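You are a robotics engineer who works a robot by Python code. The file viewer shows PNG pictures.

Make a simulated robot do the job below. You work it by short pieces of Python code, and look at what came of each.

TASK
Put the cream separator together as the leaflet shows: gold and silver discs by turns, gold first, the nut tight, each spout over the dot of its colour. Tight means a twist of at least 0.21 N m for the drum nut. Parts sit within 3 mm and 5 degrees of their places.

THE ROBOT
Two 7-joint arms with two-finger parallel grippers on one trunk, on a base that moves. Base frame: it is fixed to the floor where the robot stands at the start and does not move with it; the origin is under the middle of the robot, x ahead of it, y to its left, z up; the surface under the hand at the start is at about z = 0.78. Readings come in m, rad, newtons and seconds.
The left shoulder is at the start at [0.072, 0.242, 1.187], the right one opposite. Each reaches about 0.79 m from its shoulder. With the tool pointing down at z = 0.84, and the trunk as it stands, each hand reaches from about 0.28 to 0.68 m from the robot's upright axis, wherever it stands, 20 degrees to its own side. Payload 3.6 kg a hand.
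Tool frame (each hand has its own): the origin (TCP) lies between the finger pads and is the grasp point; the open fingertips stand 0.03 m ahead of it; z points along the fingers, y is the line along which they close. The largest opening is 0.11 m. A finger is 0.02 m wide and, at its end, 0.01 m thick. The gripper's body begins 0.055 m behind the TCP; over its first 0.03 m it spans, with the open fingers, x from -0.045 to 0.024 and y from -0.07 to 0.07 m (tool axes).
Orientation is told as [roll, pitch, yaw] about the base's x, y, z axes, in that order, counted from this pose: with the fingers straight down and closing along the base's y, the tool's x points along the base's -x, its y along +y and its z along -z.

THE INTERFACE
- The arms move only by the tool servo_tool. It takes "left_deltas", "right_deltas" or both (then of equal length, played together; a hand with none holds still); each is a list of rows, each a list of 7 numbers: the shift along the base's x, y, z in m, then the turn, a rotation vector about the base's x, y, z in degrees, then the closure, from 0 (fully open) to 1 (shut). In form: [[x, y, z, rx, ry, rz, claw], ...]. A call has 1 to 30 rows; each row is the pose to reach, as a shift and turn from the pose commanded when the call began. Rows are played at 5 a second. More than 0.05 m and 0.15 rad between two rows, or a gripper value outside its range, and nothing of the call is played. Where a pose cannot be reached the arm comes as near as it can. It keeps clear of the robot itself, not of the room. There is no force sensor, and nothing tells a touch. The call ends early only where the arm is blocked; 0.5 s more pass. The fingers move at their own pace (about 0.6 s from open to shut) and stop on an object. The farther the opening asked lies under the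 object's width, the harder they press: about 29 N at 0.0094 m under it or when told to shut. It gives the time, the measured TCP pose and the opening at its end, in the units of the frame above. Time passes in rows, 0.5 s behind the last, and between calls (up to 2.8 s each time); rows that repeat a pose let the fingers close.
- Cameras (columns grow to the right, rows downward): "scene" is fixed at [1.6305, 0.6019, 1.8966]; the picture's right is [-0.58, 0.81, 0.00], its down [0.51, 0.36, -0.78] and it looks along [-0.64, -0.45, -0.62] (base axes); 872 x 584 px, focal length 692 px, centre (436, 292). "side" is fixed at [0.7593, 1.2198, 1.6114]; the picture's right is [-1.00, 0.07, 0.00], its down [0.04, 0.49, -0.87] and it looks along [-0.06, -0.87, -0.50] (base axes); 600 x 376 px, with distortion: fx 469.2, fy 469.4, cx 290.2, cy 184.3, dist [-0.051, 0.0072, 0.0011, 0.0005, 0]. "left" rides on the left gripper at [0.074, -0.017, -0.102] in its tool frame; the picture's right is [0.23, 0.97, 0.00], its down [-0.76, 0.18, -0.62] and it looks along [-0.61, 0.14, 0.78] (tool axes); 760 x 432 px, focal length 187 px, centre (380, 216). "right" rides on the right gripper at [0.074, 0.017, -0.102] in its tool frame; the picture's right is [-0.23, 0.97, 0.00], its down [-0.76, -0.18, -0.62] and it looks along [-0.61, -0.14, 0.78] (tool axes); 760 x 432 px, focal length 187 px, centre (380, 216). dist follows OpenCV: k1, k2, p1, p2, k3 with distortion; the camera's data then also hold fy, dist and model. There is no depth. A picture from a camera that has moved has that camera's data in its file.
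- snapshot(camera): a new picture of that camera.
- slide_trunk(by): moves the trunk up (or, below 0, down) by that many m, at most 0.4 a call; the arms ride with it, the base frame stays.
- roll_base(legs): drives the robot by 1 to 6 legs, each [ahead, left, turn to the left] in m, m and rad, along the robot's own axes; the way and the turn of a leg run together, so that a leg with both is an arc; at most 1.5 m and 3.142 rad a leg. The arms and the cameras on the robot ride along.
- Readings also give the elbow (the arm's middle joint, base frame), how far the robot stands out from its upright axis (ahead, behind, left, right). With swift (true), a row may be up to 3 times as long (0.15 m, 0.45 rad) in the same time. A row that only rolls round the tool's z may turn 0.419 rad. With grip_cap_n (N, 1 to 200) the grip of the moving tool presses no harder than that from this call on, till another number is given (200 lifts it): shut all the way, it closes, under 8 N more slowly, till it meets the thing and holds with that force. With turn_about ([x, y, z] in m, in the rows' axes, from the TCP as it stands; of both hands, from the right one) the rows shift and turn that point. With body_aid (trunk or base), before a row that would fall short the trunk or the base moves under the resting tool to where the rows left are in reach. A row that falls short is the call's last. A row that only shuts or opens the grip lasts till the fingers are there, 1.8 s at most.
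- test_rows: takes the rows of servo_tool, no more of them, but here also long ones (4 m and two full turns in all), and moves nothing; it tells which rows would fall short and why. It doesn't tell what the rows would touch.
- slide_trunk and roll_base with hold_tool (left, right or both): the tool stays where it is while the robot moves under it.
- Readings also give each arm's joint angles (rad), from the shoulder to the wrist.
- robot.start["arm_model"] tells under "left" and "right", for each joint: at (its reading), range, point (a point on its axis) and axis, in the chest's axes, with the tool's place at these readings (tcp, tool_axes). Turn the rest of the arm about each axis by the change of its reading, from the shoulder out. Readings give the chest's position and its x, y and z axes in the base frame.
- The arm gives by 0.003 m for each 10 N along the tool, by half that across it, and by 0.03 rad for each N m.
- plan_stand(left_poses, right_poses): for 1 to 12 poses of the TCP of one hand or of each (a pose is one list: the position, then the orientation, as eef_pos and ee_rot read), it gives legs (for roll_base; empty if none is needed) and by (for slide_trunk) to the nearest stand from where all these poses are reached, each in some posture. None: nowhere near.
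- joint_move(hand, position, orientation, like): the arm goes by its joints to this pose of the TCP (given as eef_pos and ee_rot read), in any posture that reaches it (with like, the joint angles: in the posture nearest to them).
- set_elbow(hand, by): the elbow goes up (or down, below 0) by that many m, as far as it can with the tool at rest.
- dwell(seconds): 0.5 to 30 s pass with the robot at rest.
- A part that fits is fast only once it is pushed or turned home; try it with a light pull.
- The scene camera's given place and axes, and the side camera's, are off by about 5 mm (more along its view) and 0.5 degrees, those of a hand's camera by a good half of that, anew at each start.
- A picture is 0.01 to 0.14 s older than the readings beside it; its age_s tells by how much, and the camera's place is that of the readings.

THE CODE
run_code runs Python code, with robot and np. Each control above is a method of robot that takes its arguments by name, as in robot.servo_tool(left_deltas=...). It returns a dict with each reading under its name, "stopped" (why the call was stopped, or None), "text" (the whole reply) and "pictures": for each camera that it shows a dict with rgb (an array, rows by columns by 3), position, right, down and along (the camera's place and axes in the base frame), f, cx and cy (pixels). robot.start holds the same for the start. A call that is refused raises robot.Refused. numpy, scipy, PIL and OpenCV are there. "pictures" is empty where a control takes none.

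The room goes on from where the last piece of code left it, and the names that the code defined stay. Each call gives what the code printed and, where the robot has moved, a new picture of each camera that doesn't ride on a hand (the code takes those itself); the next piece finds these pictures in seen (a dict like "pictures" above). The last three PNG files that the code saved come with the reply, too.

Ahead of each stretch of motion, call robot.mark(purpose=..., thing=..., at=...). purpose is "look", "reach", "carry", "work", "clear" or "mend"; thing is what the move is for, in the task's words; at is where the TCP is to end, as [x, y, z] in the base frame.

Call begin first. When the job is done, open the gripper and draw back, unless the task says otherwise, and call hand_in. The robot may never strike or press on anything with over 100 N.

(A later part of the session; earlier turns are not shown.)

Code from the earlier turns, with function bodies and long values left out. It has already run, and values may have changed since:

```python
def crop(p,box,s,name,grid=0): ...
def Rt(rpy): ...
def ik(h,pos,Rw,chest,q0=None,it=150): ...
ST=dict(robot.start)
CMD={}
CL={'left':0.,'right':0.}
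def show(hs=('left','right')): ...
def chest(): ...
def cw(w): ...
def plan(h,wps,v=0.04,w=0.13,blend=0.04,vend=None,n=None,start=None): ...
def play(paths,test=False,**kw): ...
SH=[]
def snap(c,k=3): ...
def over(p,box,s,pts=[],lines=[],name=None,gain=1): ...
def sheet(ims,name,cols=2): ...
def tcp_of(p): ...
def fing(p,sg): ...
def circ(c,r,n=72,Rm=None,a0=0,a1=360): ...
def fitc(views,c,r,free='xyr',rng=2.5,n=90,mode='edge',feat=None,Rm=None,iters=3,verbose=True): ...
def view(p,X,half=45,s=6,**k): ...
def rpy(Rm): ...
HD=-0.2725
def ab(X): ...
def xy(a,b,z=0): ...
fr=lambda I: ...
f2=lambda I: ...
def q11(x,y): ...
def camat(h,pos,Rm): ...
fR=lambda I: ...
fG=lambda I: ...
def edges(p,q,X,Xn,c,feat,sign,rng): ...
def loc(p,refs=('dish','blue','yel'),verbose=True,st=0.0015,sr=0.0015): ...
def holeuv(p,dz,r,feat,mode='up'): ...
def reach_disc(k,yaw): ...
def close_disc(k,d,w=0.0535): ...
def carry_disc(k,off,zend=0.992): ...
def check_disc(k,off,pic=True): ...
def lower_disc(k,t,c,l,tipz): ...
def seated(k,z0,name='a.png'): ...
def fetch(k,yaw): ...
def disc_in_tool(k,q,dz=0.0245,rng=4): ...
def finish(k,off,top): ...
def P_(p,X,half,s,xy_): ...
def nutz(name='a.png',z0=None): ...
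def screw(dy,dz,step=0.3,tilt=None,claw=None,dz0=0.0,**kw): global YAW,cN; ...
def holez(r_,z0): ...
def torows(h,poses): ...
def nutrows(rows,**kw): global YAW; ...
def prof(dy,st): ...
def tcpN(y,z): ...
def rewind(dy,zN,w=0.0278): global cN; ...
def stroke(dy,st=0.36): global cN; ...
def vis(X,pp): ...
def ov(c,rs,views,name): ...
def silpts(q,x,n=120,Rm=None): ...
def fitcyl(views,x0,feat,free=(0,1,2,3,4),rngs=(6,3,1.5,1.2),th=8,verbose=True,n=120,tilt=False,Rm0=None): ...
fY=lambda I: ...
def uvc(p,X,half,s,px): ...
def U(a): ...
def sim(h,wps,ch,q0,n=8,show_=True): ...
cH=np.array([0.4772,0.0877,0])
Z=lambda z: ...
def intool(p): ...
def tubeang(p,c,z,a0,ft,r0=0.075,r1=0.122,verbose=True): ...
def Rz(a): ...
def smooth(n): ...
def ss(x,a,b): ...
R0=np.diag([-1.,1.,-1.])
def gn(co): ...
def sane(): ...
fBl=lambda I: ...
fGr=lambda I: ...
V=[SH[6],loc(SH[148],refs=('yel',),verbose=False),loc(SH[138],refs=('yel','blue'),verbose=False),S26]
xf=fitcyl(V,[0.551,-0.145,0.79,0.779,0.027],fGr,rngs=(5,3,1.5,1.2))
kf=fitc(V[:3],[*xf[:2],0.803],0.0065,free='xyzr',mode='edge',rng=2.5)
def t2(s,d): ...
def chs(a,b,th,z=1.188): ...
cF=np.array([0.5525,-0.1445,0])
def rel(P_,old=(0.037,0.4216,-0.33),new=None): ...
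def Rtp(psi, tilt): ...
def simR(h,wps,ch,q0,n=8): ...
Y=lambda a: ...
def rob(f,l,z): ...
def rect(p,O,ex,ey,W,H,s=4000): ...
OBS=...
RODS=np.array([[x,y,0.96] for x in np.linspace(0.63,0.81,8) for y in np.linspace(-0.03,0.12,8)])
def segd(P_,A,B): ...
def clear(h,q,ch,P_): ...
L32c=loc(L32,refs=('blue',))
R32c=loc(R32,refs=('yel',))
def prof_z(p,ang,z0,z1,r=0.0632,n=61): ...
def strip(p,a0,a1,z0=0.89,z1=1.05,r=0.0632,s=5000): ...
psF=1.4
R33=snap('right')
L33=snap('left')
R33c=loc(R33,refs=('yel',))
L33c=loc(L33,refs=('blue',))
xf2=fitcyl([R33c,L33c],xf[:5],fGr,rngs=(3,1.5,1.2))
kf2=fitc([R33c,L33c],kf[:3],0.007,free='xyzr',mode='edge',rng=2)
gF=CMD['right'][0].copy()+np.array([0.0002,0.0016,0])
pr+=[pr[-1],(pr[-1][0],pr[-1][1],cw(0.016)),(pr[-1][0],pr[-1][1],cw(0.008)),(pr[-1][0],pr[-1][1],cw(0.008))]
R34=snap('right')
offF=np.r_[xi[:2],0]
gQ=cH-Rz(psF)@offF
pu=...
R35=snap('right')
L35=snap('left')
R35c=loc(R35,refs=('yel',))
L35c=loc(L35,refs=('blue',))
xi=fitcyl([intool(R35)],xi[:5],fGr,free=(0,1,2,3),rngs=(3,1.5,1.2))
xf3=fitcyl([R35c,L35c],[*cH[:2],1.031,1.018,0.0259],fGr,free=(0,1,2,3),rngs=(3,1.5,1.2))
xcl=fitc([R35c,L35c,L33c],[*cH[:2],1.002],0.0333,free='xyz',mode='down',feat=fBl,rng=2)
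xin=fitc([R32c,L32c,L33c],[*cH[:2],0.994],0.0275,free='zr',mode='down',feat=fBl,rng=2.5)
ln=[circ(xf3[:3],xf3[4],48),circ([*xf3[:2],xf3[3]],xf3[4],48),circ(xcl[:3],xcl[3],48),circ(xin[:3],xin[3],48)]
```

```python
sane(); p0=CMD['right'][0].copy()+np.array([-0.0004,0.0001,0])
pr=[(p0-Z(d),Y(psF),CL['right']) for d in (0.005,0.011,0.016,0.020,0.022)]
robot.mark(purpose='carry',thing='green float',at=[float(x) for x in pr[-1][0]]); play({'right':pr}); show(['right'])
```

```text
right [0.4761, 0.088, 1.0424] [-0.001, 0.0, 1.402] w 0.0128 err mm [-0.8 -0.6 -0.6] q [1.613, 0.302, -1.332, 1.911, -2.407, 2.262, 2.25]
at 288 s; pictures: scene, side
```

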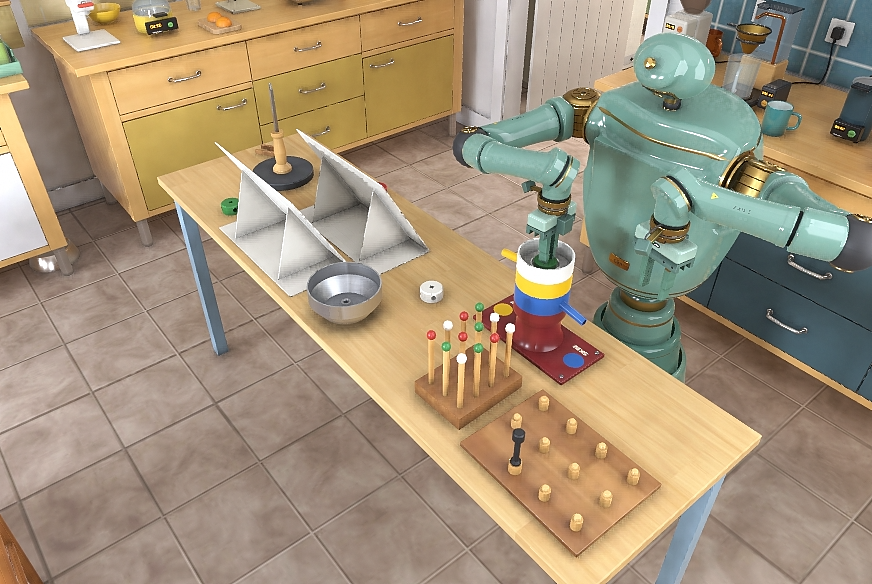

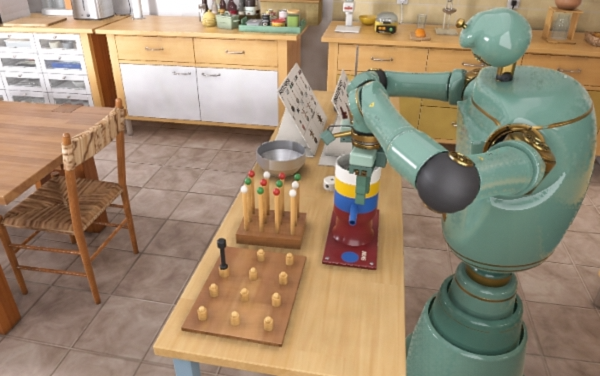

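```python
R36=snap('right'); L36=snap('left'); R36c=loc(R36,refs=('yel',)); L36c=loc(L36,refs=('blue',)); S36=snap('scene'); D36=snap('side')
print('tcp raw',tcp_of(R36)[0],'loc',tcp_of(R36c)[0],'cmd',CMD['right'][0])
xi2=fitcyl([intool(R36)],[-0.001,0,-0.0345,-0.047,0.0259],fGr,free=(0,1,2),rngs=(3,1.5,1.2))
xf4=fitcyl([R36c,L36c],[*cH[:2],1.009,0.9965,0.0259],fGr,free=(0,1,2),rngs=(3,1.5,1.2))
ln=[circ(xf4[:3],xf4[4],48),circ(xcl[:3],xcl[3],48)]
xw=fitc([SH[6],SH[11],V[2],R33c],[0.6653,-0.3565,0.8626],0.0915,free='xyzr',mode='edge',rng=3,iters=4)
lw=[circ(xw[:3],xw[3],90),circ(xw[:3],xw[3]-0.004,90),circ([*xw[:2],xw[2]-0.038],xw[3],90)]
sheet([view(R36c,[*cH[:2],1.01],56,8,lines=ln),view(L36c,[*cH[:2],1.01],64,7,lines=ln),over(R33c,(0,0,220,150),4,lines=lw),view(V[2],[0.664,-0.355,0.85],110,4,lines=lw)],'a.png')
```

```text
loc right [-0.0006 -0.0005  0.0001] [0.0003 0.0001 0.0001] [(18, 0.06)]
loc left [ 0.0005  0.0017 -0.0004] [ 0.0001 -0.0007 -0.0004] [(66, 0.06)]
tcp raw [0.4773 0.0877 1.0436] loc [0.4767 0.0872 1.0437] cmd [0.4769 0.0886 1.043 ]
cyl [-0.0012  0.0001 -0.0342 -0.047   0.0259  0.      0.    ] [(40, 0.13)]
cyl [0.4767 0.0866 1.0085 0.9965 0.0259 0.     0.    ] [(41, 0.21), (30, 0.18)]
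circle [ 0.6633 -0.3508  0.866   0.088 ] n 171 mad px 0.54
at 288 s; pictures: a.png
```

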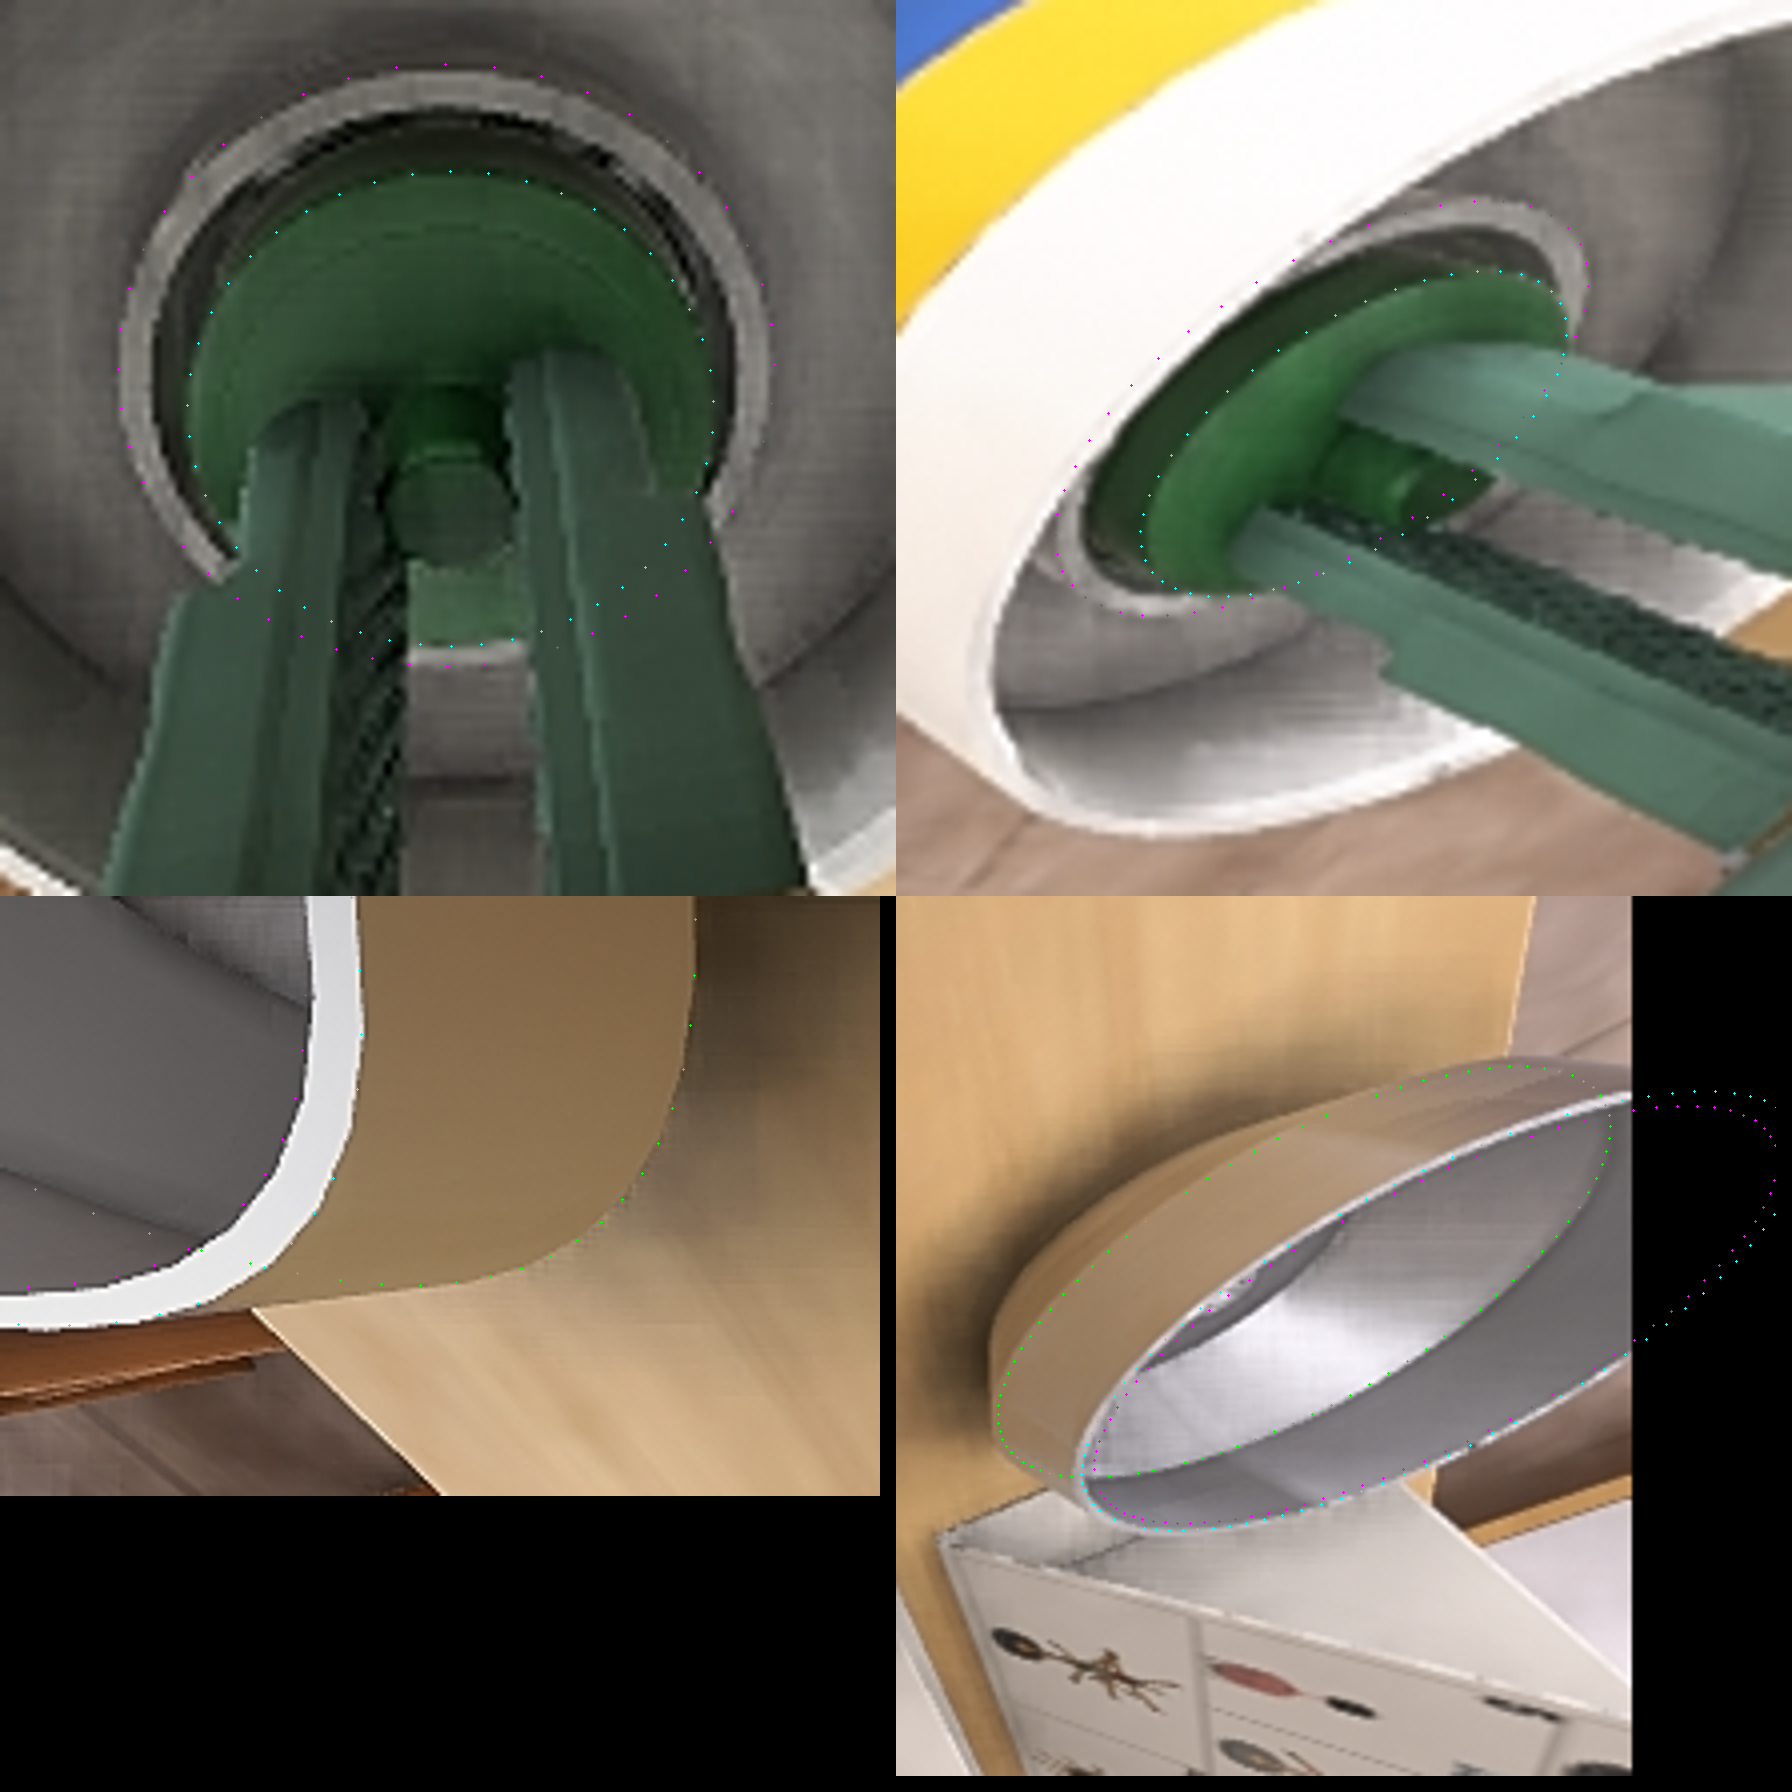

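```python
sane(); p0=CMD['right'][0].copy()
cW=np.array([0.664,-0.354,0]); psW=HD+np.radians(52); gW=cW+0.088*U(psW+np.pi/2); print(ab(gW))
rel_=[(p0,Y(psF),cw(0.026))]*2+[(p0+Z(0.012),Y(psF),cw(0.026)),(p0+Z(0.035),Y(psF),cw(0.026))]
pr=plan('right',[(p0+Z(0.05),psF,cw(0.028)),(xy(0.62,-0.02,1.04),psW+0.15,cw(0.03)),(gW+Z(0.925),psW,cw(0.03))],start=rel_[-1],blend=0.08,v=0.04)
q=np.array(ST['right_joint angles'])
for x in pr+[(gW+Z(0.864),Y(psW),0.8)]:
    q,e,el=ik('right',x[0],x[1],chest(),q); cam_=x[0]+x[1]@np.array([0.085,0.017,-0.102])
    print(ab(x[0]).round(3),x[0][2].round(3),[float(v) for v in clear('right',q,chest(),OBS)],'cam',np.linalg.norm(OBS-cam_,axis=1).min().round(3),'rods',np.linalg.norm(RODS-x[0],axis=1).min().round(3),q[3].round(2),q[6].round(2))
play({'right':rel_+pr+[(gW+Z(0.864),Y(psW),0.8)]},test=True)
```

```text
[ 0.6653 -0.1081]
[0.442 0.206] 1.088 [0.272, 0.272, 0.49, 0.458] cam 0.405 rods 0.197 1.87 2.2
[0.464 0.177] 1.084 [0.261, 0.261, 0.458, 0.425] cam 0.375 rods 0.184 1.85 2.18
[0.488 0.146] 1.078 [0.253, 0.253, 0.423, 0.389] cam 0.341 rods 0.168 1.81 2.15
[0.513 0.115] 1.071 [0.249, 0.249, 0.388, 0.353] cam 0.308 rods 0.153 1.76 2.12
[0.537 0.084] 1.064 [0.248, 0.248, 0.355, 0.319] cam 0.276 rods 0.141 1.68 2.09
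[0.562 0.053] 1.057 [0.248, 0.245, 0.323, 0.287] cam 0.246 rods 0.14 1.59 2.06
[0.586 0.023] 1.048 [0.247, 0.237, 0.293, 0.256] cam 0.215 rods 0.15 1.49 2.03
[ 0.608 -0.008] 1.034 [0.245, 0.223, 0.262, 0.229] cam 0.184 rods 0.166 1.37 2.0
[ 0.627 -0.036] 1.013 [0.24, 0.204, 0.232, 0.206] cam 0.151 rods 0.185 1.25 1.97
[ 0.641 -0.061] 0.986 [0.234, 0.182, 0.204, 0.188] cam 0.12 rods 0.205 1.13 1.95
[ 0.653 -0.085] 0.955 [0.228, 0.158, 0.179, 0.173] cam 0.094 rods 0.229 1.0 1.92
[ 0.661 -0.1  ] 0.935 [0.225, 0.143, 0.166, 0.164] cam 0.082 rods 0.247 0.89 1.9
[ 0.665 -0.108] 0.925 [0.223, 0.136, 0.161, 0.16] cam 0.078 rods 0.256 0.83 1.88
[ 0.665 -0.108] 0.864 [0.217, 0.122, 0.16, 0.166] cam 0.097 rods 0.271 0.69 1.88
test: every row is in reach
at 288 s; pictures: scene, side
```

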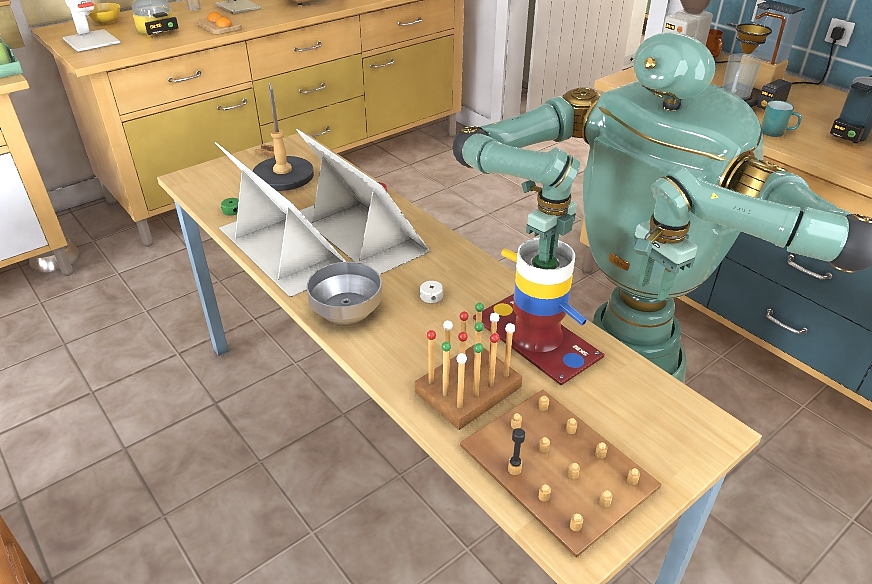

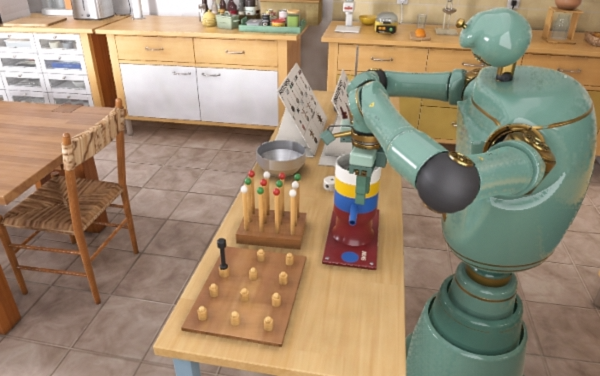

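```python
sane()
robot.mark(purpose='clear',thing='green float',at=[float(x) for x in rel_[-1][0]]); play({'right':rel_})
robot.mark(purpose='reach',thing='bowl',at=[float(x) for x in pr[-1][0]]); play({'right':pr}); show(['right'])
```

```text
right [0.6106, -0.2833, 0.9252] [0.002, 0.001, 0.634] w 0.0291 err mm [-1.2 -0.1  0.2] q [1.477, 0.574, -1.319, 0.833, -2.384, 1.852, 1.887]
at 293 s; pictures: scene, side
```

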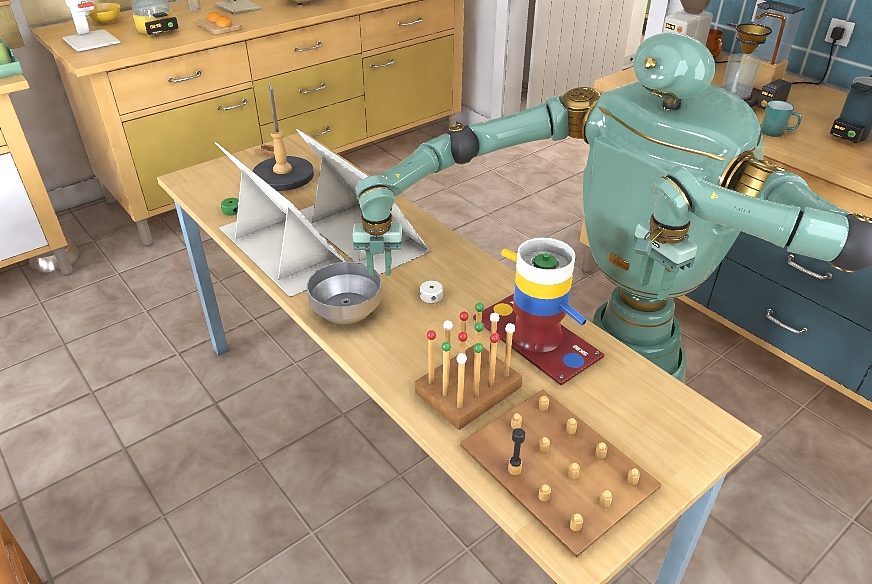

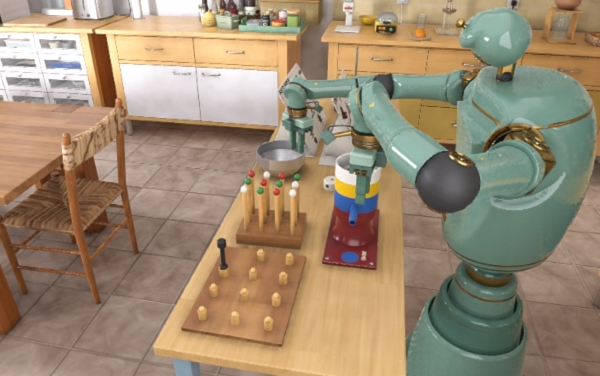

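```python
R37=snap('right'); L37=snap('left'); L37c=loc(L37,refs=('blue',)); S37=snap('scene')
print(tcp_of(R37)[0],rpy(tcp_of(R37)[1]))
xw=fitc([R37,R33c,V[2],SH[6]],[0.664,-0.353,0.864],0.090,free='xyzr',mode='down',feat=fBl,rng=3,iters=5)
xw1=fitc([R37],xw[:3],xw[3],free='xyz',mode='down',feat=fBl,rng=2)
xwi=fitc([R37],xw1[:3],xw[3]-0.0035,free='r',mode='up',feat=fBl,rng=2)
xk=fitc([R37],[*xw1[:2],xw1[2]-0.038],xwi[3],free='z',mode='edge',rng=3)
xbs=fitc([R37,SH[6],S37],[*xw1[:2],0.805],0.0115,free='xyzr',mode='edge',rng=2)
lw=[circ(xw1[:3],xw1[3],90),circ(xwi[:3],xwi[3],90),circ(xk[:3],xk[3],90),circ(xbs[:3],xbs[3],30),fing(R37,1),fing(R37,-1)]
over(R37,(100,20,460,290),4,lines=lw,name='a.png')
xf5=fitcyl([L37c,S37],[*cH[:2],1.009,0.9965,0.0259],fGr,free=(0,1,2),rngs=(2,1.2))
sheet([view(L37c,[*cH[:2],1.01],64,7,lines=[circ([0.4771,0.0866,1.0085],0.0259,40),circ([0.4771,0.0866,1.0225],0.0066,20)]),view(S37,[*cH[:2],1.01],32,14)],'b.png')
```

```text
loc left [ 0.0005  0.0015 -0.0006] [ 0.0001 -0.0006 -0.0004] [(66, 0.05)]
[ 0.6124 -0.2832  0.9249] [0.0009 0.0028 0.6322]
circle [ 0.6653 -0.3541  0.8644  0.0915] n 194 mad px 0.29
circle [ 0.6654 -0.3541  0.8644  0.0915] n 74 mad px 0.12
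circle [ 0.6654 -0.3541  0.8644  0.0879] n 80 mad px 0.12
circle [ 0.6654 -0.3541  0.8266  0.0879] n 59 mad px 0.25
circle [ 0.6687 -0.3552  0.8023  0.0123] n 227 mad px 0.3
cyl [0.4759 0.085  1.0066 0.9965 0.0259 0.     0.    ] [(66, 0.11), (74, 0.26)]
at 293 s; pictures: a.png, b.png
```

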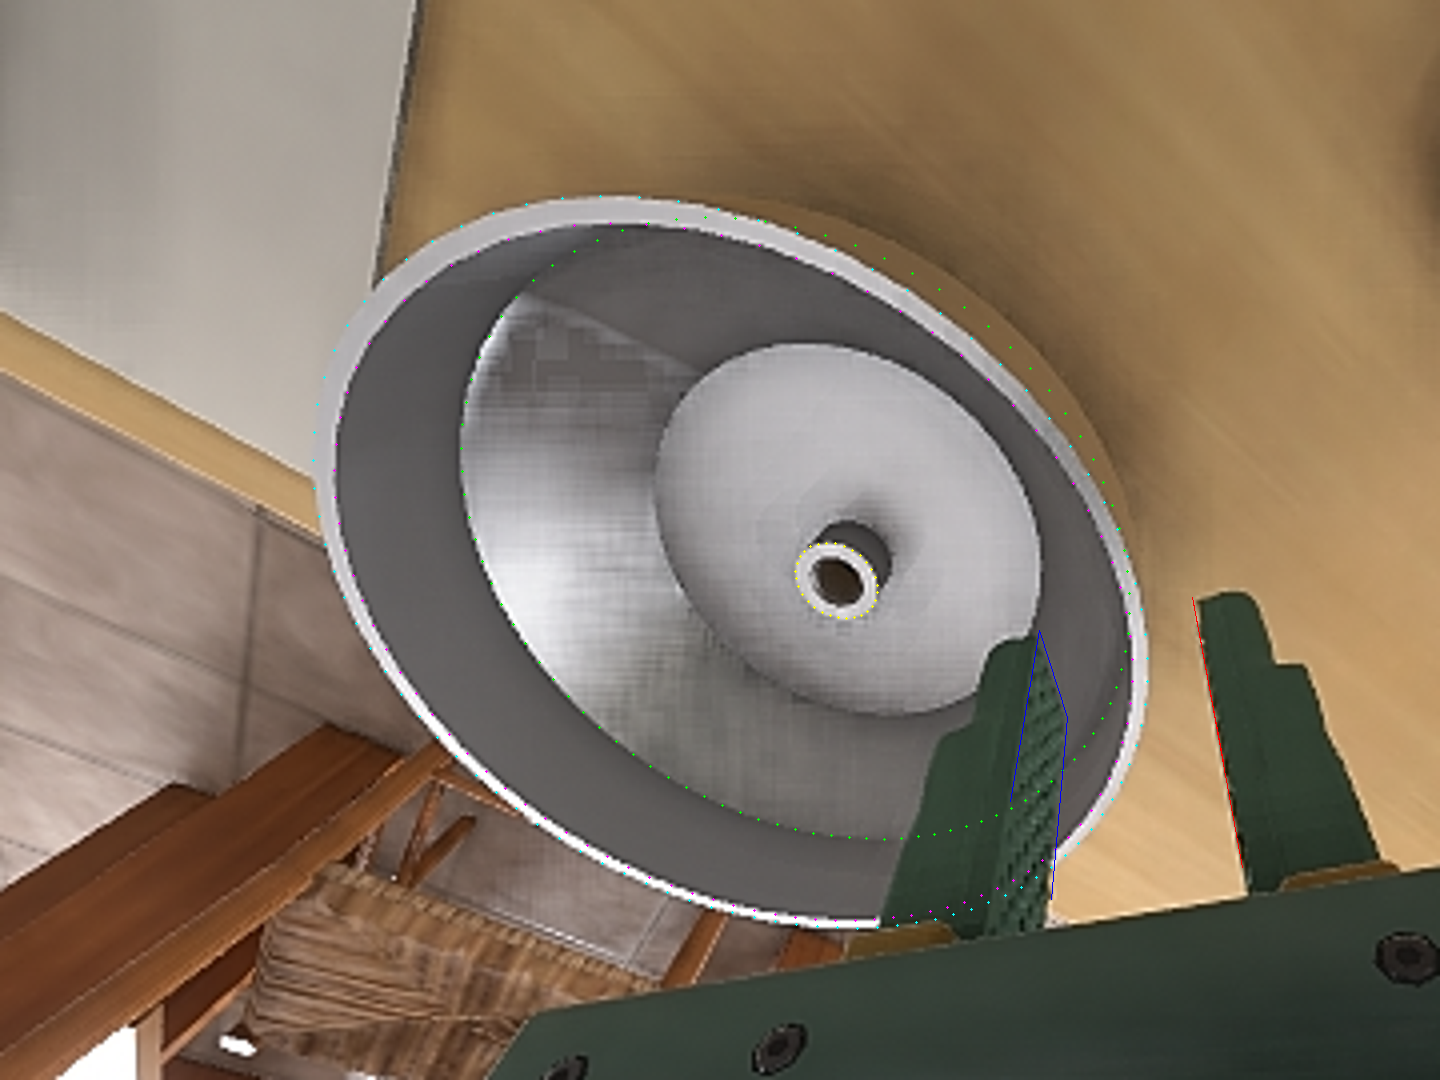

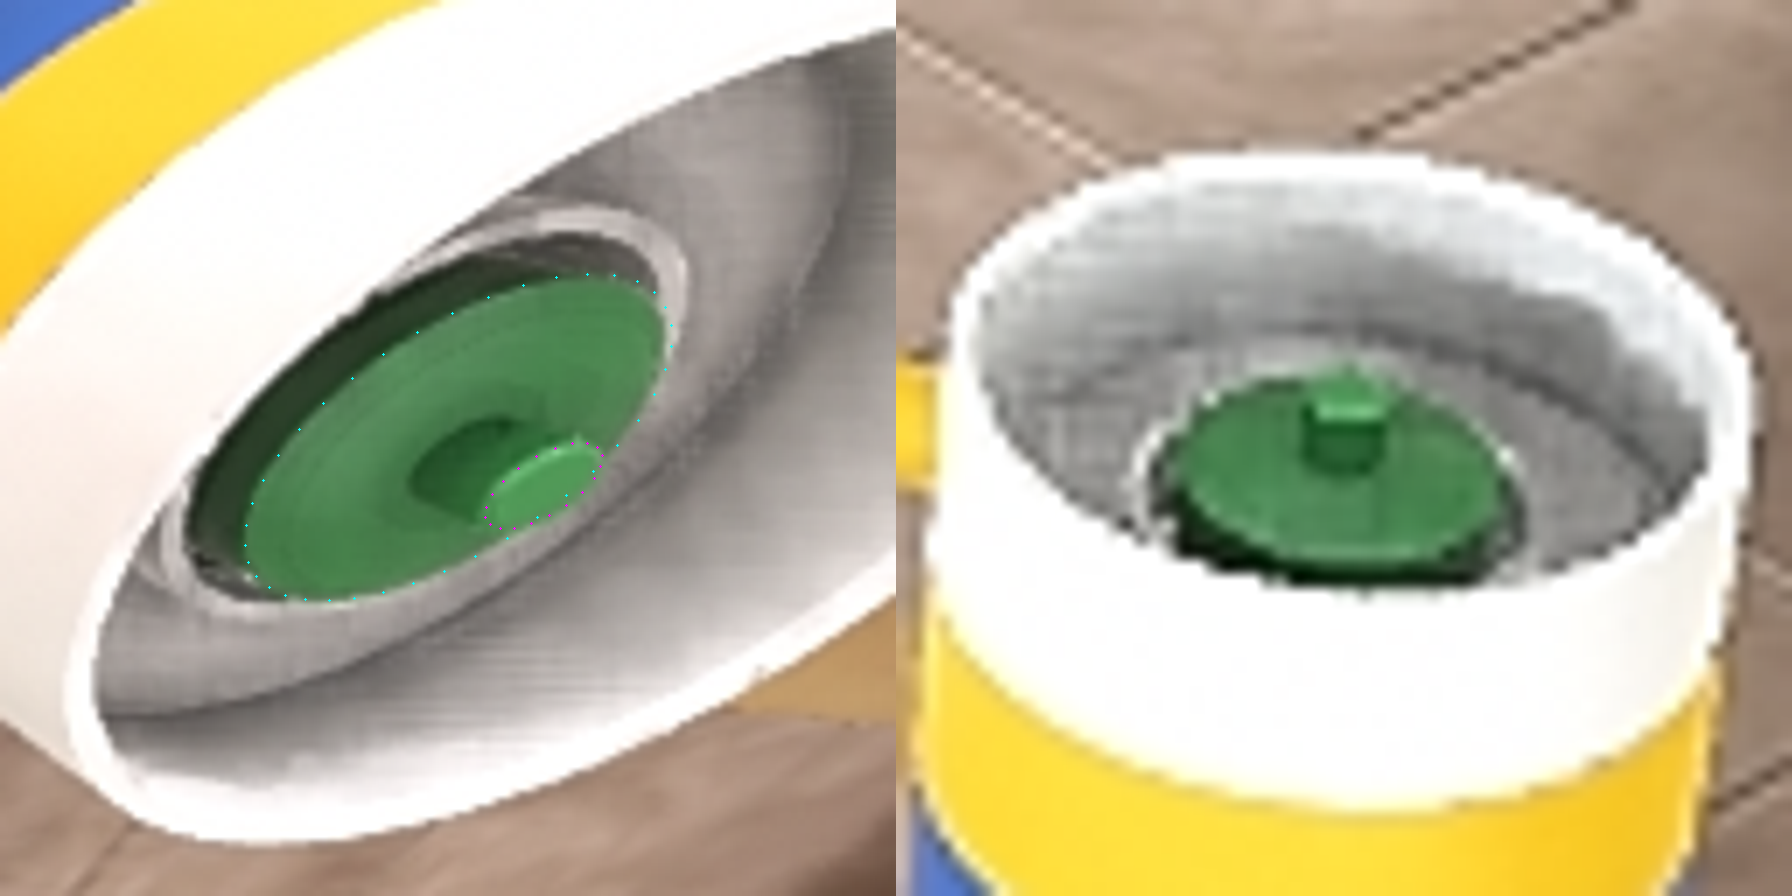

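```python
sane(); cW=np.array([0.6654,-0.3541,0])+np.r_[(CMD['right'][0]-tcp_of(R37)[0])[:2],0]; gW=cW+0.0894*U(psW+np.pi/2)
pr=plan('right',[(gW+Z(0.865),psW,cw(0.018))],v=0.02,n=5); pr+=[pr[-1],(pr[-1][0],pr[-1][1],cw(0.007)),(pr[-1][0],pr[-1][1],1.0),(pr[-1][0],pr[-1][1],1.0)]
robot.mark(purpose='reach',thing='bowl',at=[float(x) for x in pr[-1][0]]); play({'right':pr}); show(['right'])
assert 0.001<ST['right_width']<0.006
R38=snap('right')
pu=plan('right',[(gW+Z(0.89),psW,1.0),(gW+xy(-0.015,0.03,0.95),psW+0.05,1.0)],v=0.022,blend=0.02)
assert play({'right':pu},test=True)
robot.mark(purpose='carry',thing='bowl',at=[float(x) for x in pu[-1][0]]); play({'right':pu}); show(['right'])
```

```text
right [0.6112, -0.2827, 0.8646] [0.001, 0.005, 0.628] w 0.0038 err mm [-0.6 -0.7 -0.4] q [1.377, 0.515, -1.265, 0.728, -2.402, 1.737, 1.895]
test: every row is in reach
right [0.6055, -0.2495, 0.9496] [0.006, -0.001, 0.682] w 0.0038 err mm [ 0.1 -0.4 -0.4] q [1.504, 0.628, -1.318, 1.049, -2.412, 1.95, 1.95]
at 298 s; pictures: scene, side
```

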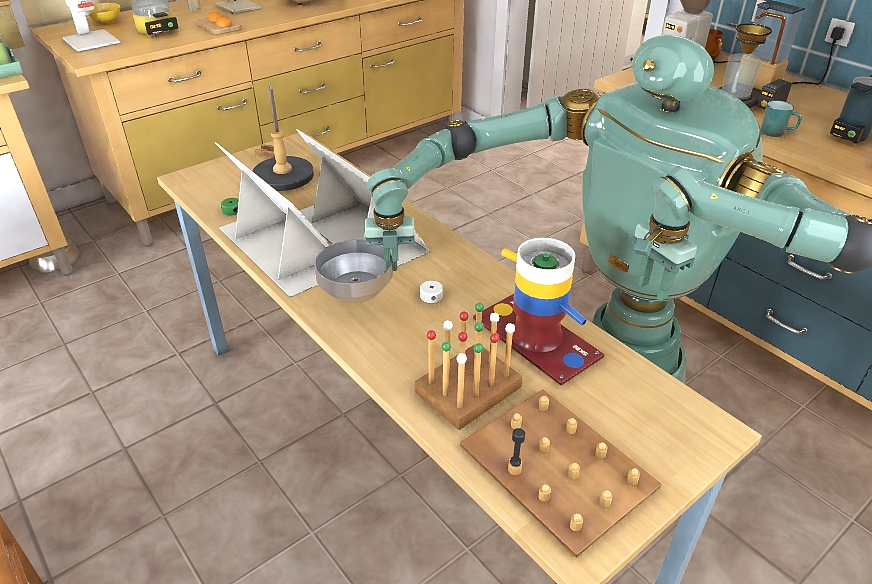

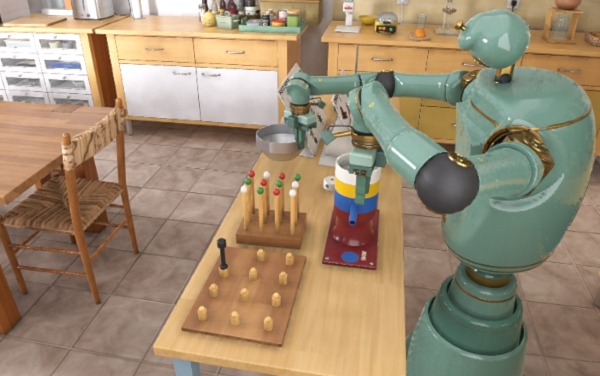

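```python
R39=snap('right'); S39=snap('scene'); D39=snap('side'); L39=snap('left')
for p in (R38,R39):
    q=intool(p)
    a=fitc([q],[0,-0.0895,-0.0005],0.0915,free='xyz',mode='down',feat=fBl,rng=4,iters=5)
    b=fitc([q],[a[0],a[1],a[2]-0.058],0.0118,free='xy',mode='down',feat=fBl,rng=3,iters=4)
ow=a; ob=b
fitc([intool(R37)],[0,-0.089,-0.118],0.0118,free='xyz',mode='down',feat=fBl,rng=3,iters=4); fitc([intool(R37)],[0,-0.089,-0.060],0.0915,free='xyz',mode='down',feat=fBl,rng=3,iters=4)
ln=[circ(a[:3],a[3],90),circ(b[:3],b[3],30)]
sheet([over(intool(R38),(0,0,450,330),2,lines=ln),over(intool(R39),(0,0,450,330),2,lines=ln),crop(S39,(305,225,405,315),7,'t.png'),crop(D39,(245,110,325,175),10,'t.png')],'a.png')
```

```text
circle [ 0.0019 -0.0891 -0.0007  0.0915] n 54 mad px 0.27
circle [ 0.0026 -0.0907 -0.0587  0.0118] n 90 mad px 0.34
circle [ 0.0022 -0.0895 -0.0015  0.0915] n 50 mad px 0.24
circle [ 0.0031 -0.091  -0.0595  0.0118] n 90 mad px 0.31
circle [ 0.0001 -0.087  -0.1131  0.0118] n 90 mad px 0.12
circle [ 0.0011 -0.0885 -0.0603  0.0915] n 74 mad px 0.12
at 298 s; pictures: t.png, a.png
```

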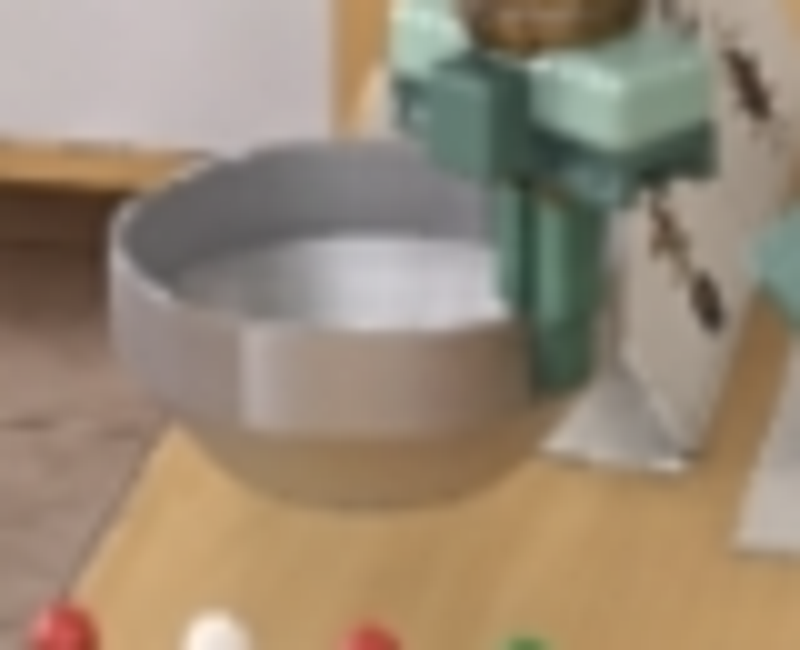

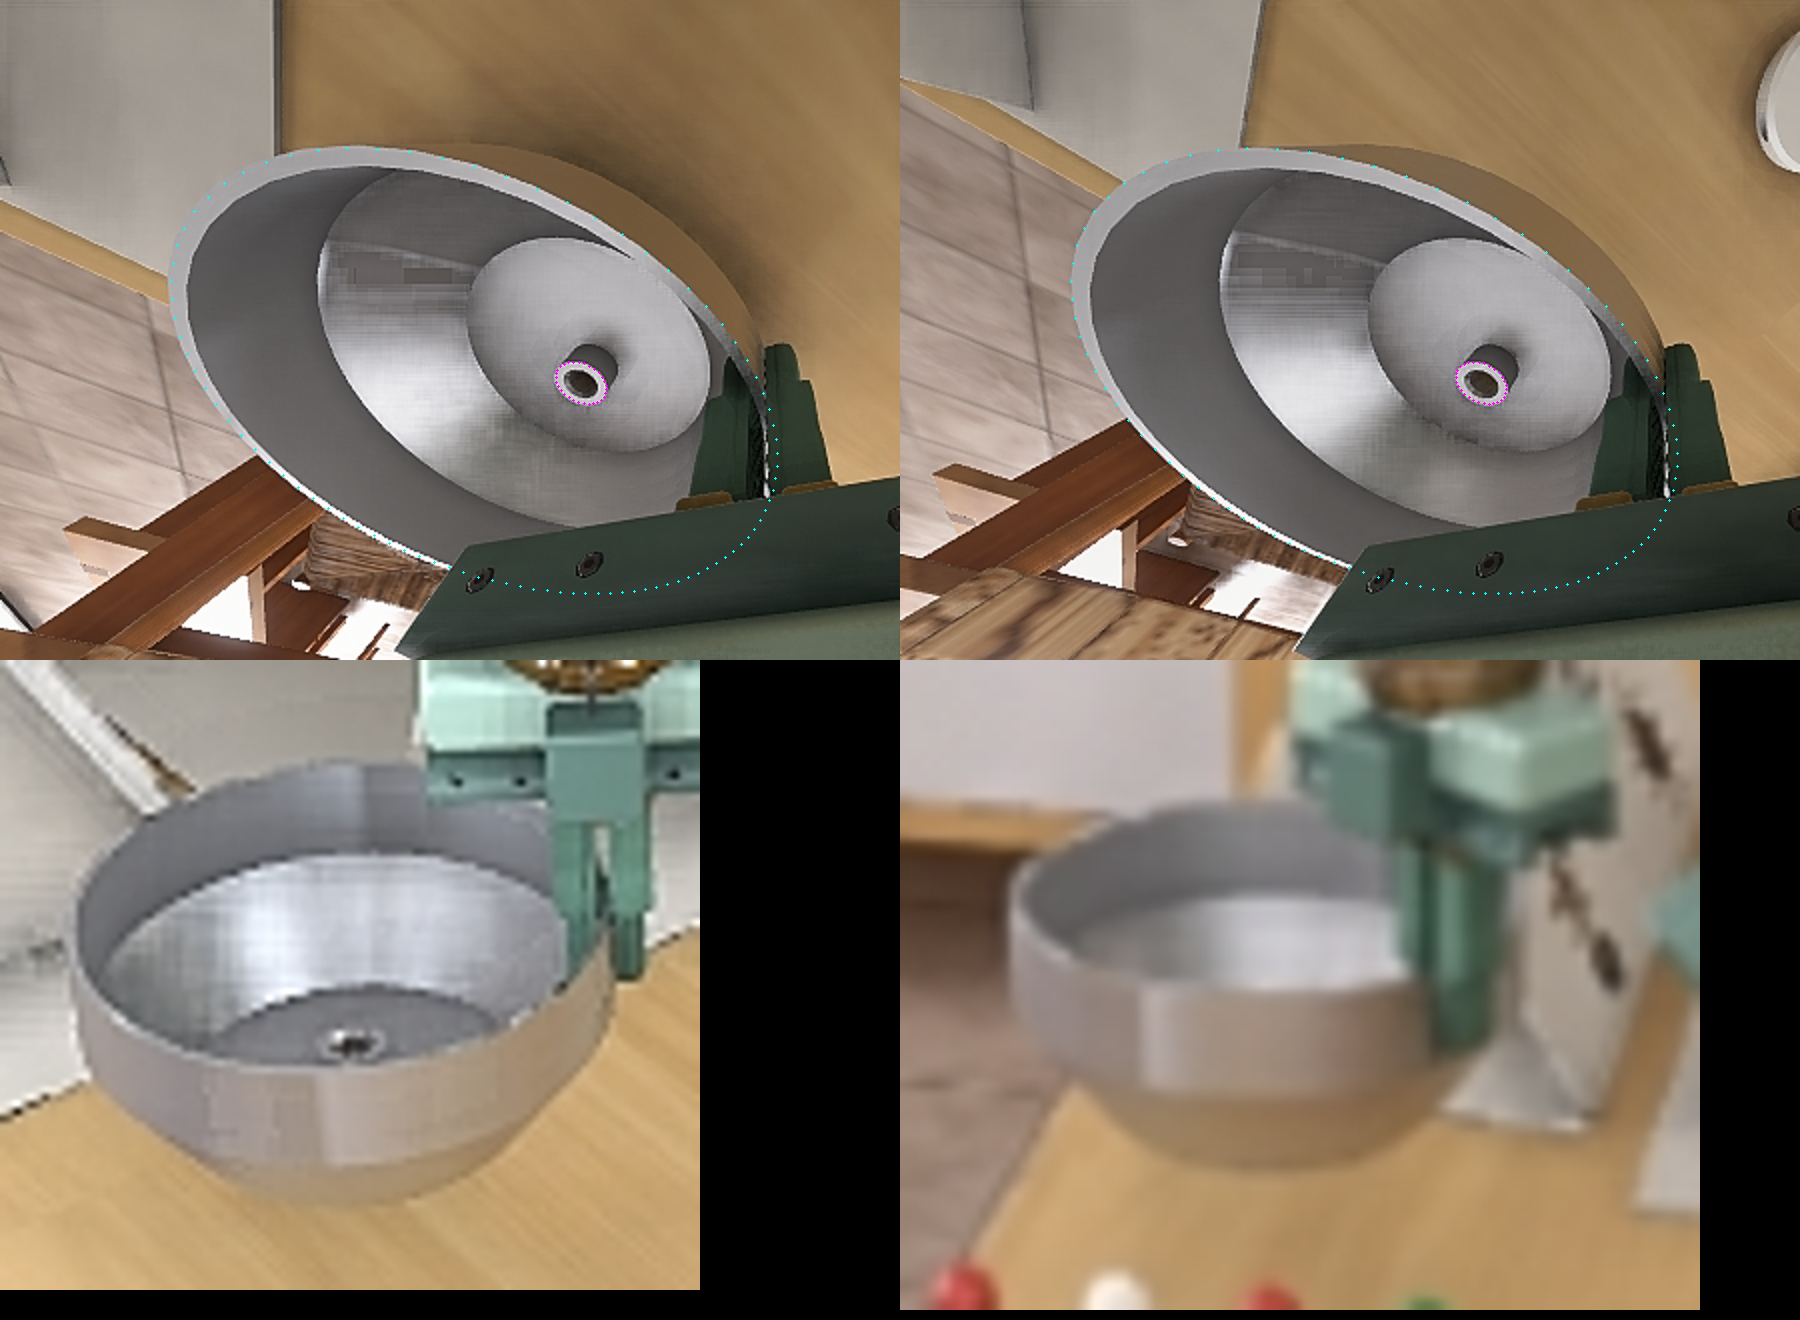

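```python
sane(); offW=np.array([0.0022,-0.0893,0]); p0=CMD['right'][0].copy(); ya=psW+0.05; yb=1.55; c0w=p0+Rz(ya)@offW
cT=np.array([0.4771,0.0868,0]); pu=[]
for f in smooth(20):
    y=ya+(yb-ya)*f; c=c0w+(cT-c0w)*(0.25*f+0.75*ss(f,0.15,1.0)); c[2]=p0[2]+(1.148-p0[2])*min(1,np.sin(min(f/0.55,1)*np.pi/2))
    pu.append((c-Rz(y)@offW,Rt([-0.012*min(1,2*f),0,y]),1.0))
top=pu[-1][0].copy(); pu+=[(top+Z(-0.022*f),pu[-1][1],1.0) for f in (0.3,0.75,1)]
q=np.array(ST['right_joint angles'])
for x in pu[::2]+[pu[-1]]:
    q,e,el=ik('right',x[0],x[1],chest(),q); c=x[0]+Rz(rpy(x[1])[2])@offW; cam_=x[0]+x[1]@np.array([0.085,0.017,-0.102])
    print(ab(c).round(3),'bottom',(x[0][2]-0.087).round(3),'to stack',np.linalg.norm((c-cT)[:2]).round(3),'rods',np.linalg.norm((RODS-c)[:,:2],axis=1).min().round(3),[float(v) for v in clear('right',q,chest(),OBS)],'cam',np.linalg.norm(OBS-cam_,axis=1).min().round(3),q.round(2))
play({'right':pu},test=True)
```

```text
[ 0.723 -0.125] bottom 0.875 to stack 0.442 rods 0.285 [0.228, 0.163, 0.185, 0.177] cam 0.1 [ 1.53  0.64 -1.33  1.08 -2.41  1.98  1.94]
[ 0.716 -0.116] bottom 0.93 to stack 0.431 rods 0.275 [0.243, 0.193, 0.206, 0.174] cam 0.121 [ 1.64  0.69 -1.36  1.17 -2.4   2.09  1.84]
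[ 0.702 -0.101] bottom 0.984 to stack 0.411 rods 0.256 [0.264, 0.23, 0.24, 0.177] cam 0.162 [ 1.76  0.72 -1.4   1.27 -2.38  2.21  1.75]
[ 0.672 -0.065] bottom 1.027 to stack 0.364 rods 0.214 [0.282, 0.265, 0.284, 0.208] cam 0.211 [ 1.85  0.75 -1.41  1.43 -2.36  2.32  1.74]
[ 0.63  -0.016] bottom 1.053 to stack 0.299 rods 0.157 [0.292, 0.288, 0.332, 0.255] cam 0.26 [ 1.9   0.76 -1.38  1.63 -2.33  2.39  1.8 ]
[0.581 0.041] bottom 1.061 to stack 0.224 rods 0.105 [0.289, 0.289, 0.38, 0.311] cam 0.307 [ 1.89  0.72 -1.3   1.83 -2.29  2.44  1.93]
[0.532 0.099] bottom 1.061 to stack 0.148 rods 0.092 [0.279, 0.279, 0.429, 0.37] cam 0.354 [ 1.85  0.62 -1.22  1.98 -2.25  2.46  2.08]
[0.488 0.151] bottom 1.061 to stack 0.08 rods 0.119 [0.276, 0.276, 0.477, 0.425] cam 0.4 [ 1.83  0.49 -1.16  2.07 -2.23  2.48  2.2 ]
[0.454 0.191] bottom 1.061 to stack 0.027 rods 0.141 [0.283, 0.283, 0.514, 0.466] cam 0.433 [ 1.81  0.37 -1.13  2.12 -2.22  2.49  2.27]
[0.438 0.21 ] bottom 1.061 to stack 0.002 rods 0.152 [0.29, 0.29, 0.53, 0.483] cam 0.446 [ 1.81  0.31 -1.12  2.14 -2.2   2.48  2.26]
[0.436 0.212] bottom 1.054 to stack 0.0 rods 0.153 [0.286, 0.286, 0.528, 0.482] cam 0.443 [ 1.8   0.31 -1.12  2.15 -2.21  2.47  2.26]
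[0.436 0.212] bottom 1.039 to stack 0.0 rods 0.153 [0.278, 0.278, 0.521, 0.478] cam 0.436 [ 1.76  0.32 -1.14  2.17 -2.23  2.45  2.28]
[0.436 0.212] bottom 1.039 to stack 0.0 rods 0.153 [0.278, 0.278, 0.521, 0.478] cam 0.436 [ 1.76  0.32 -1.14  2.17 -2.23  2.45  2.28]
test: every row is in reach
at 298 s; pictures: scene, side
```

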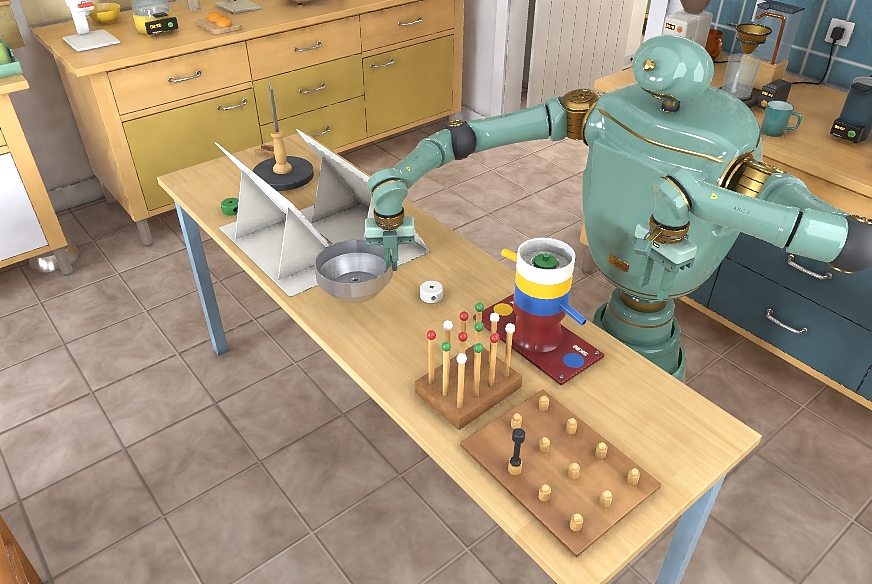

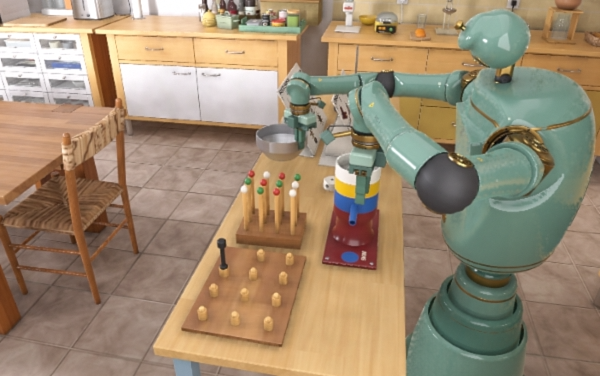

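```python
sane(); robot.mark(purpose='carry',thing='bowl',at=[float(x) for x in pu[-1][0]]); play({'right':pu}); show(['right'])
```

```text
right [0.3877, 0.086, 1.1256] [-0.013, -0.001, 1.555] w 0.0038 err mm [-0.1 -0.5 -0.4] q [1.766, 0.33, -1.162, 2.18, -2.21, 2.414, 2.299]
at 303 s; pictures: scene, side
```

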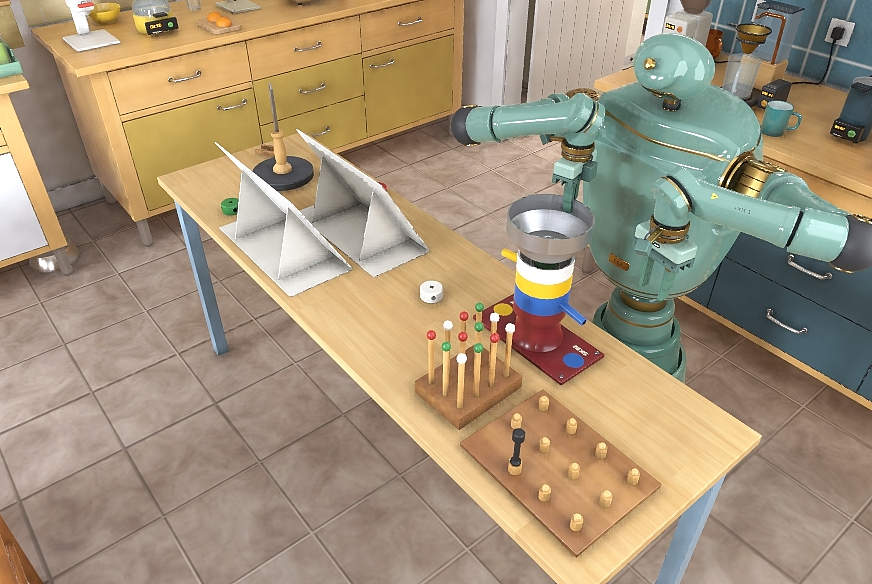

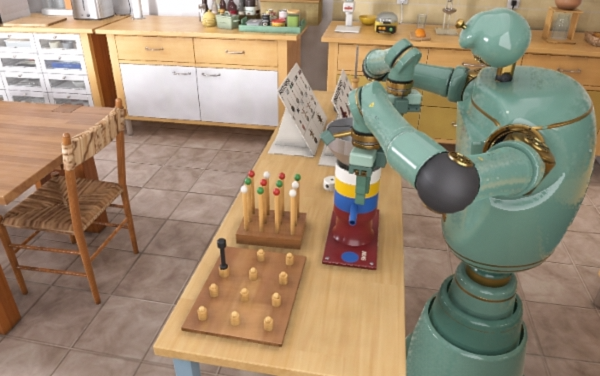

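```python
R40=snap('right'); L40=snap('left'); S40=snap('scene'); R40c=loc(R40,refs=('yel',)); L40c=loc(L40,refs=('blue',))
q=intool(R40); a=fitc([q],ow[:3],0.0915,free='xyz',mode='down',feat=fBl,rng=3,iters=4); b=fitc([q],[a[0],a[1],a[2]-0.0555],0.0118,free='xy',mode='down',feat=fBl,rng=3,iters=4)
t,Rm=tcp_of(R40c); print('tcp',t,rpy(Rm),'raw',tcp_of(R40)[0]); ctop=t+Rm@R0@a[:3]; cbos=t+Rm@R0@b[:3]; print('rim',ctop,'boss',cbos)
ln=[circ(ctop,.0915,90),circ(ctop-Z(0.039),.0915,90),circ(cbos-Z(0.024),.0632,60),circ([*cT[:2],1.0275],.0632,60),circ([*cT[:2],0.9895],.0632,60)]
over(L40c,(400,40,760,330),4,lines=ln,name='a.png'); sheet([over(R40c,(60,0,460,300),2,lines=ln),view(S40,[*cT[:2],1.04],55,8,lines=ln)],'b.png')
```

```text
loc right [-0.0008 -0.0011  0.0015] [ 0.0006 -0.      0.0001] [(66, 0.07)]
loc left [ 0.001   0.0011 -0.0006] [ 0.0003 -0.0005 -0.0004] [(66, 0.06)]
circle [ 0.002  -0.09   -0.0018  0.0915] n 54 mad px 0.19
circle [ 0.0024 -0.0896 -0.0573  0.0118] n 90 mad px 0.19
tcp [0.3877 0.0859 1.1271] [-0.0144 -0.      1.5555] raw [0.3885 0.0871 1.1257]
rim [0.4777 0.0865 1.1266] boss [0.4781 0.0869 1.0711]
at 303 s; pictures: a.png, b.png
```

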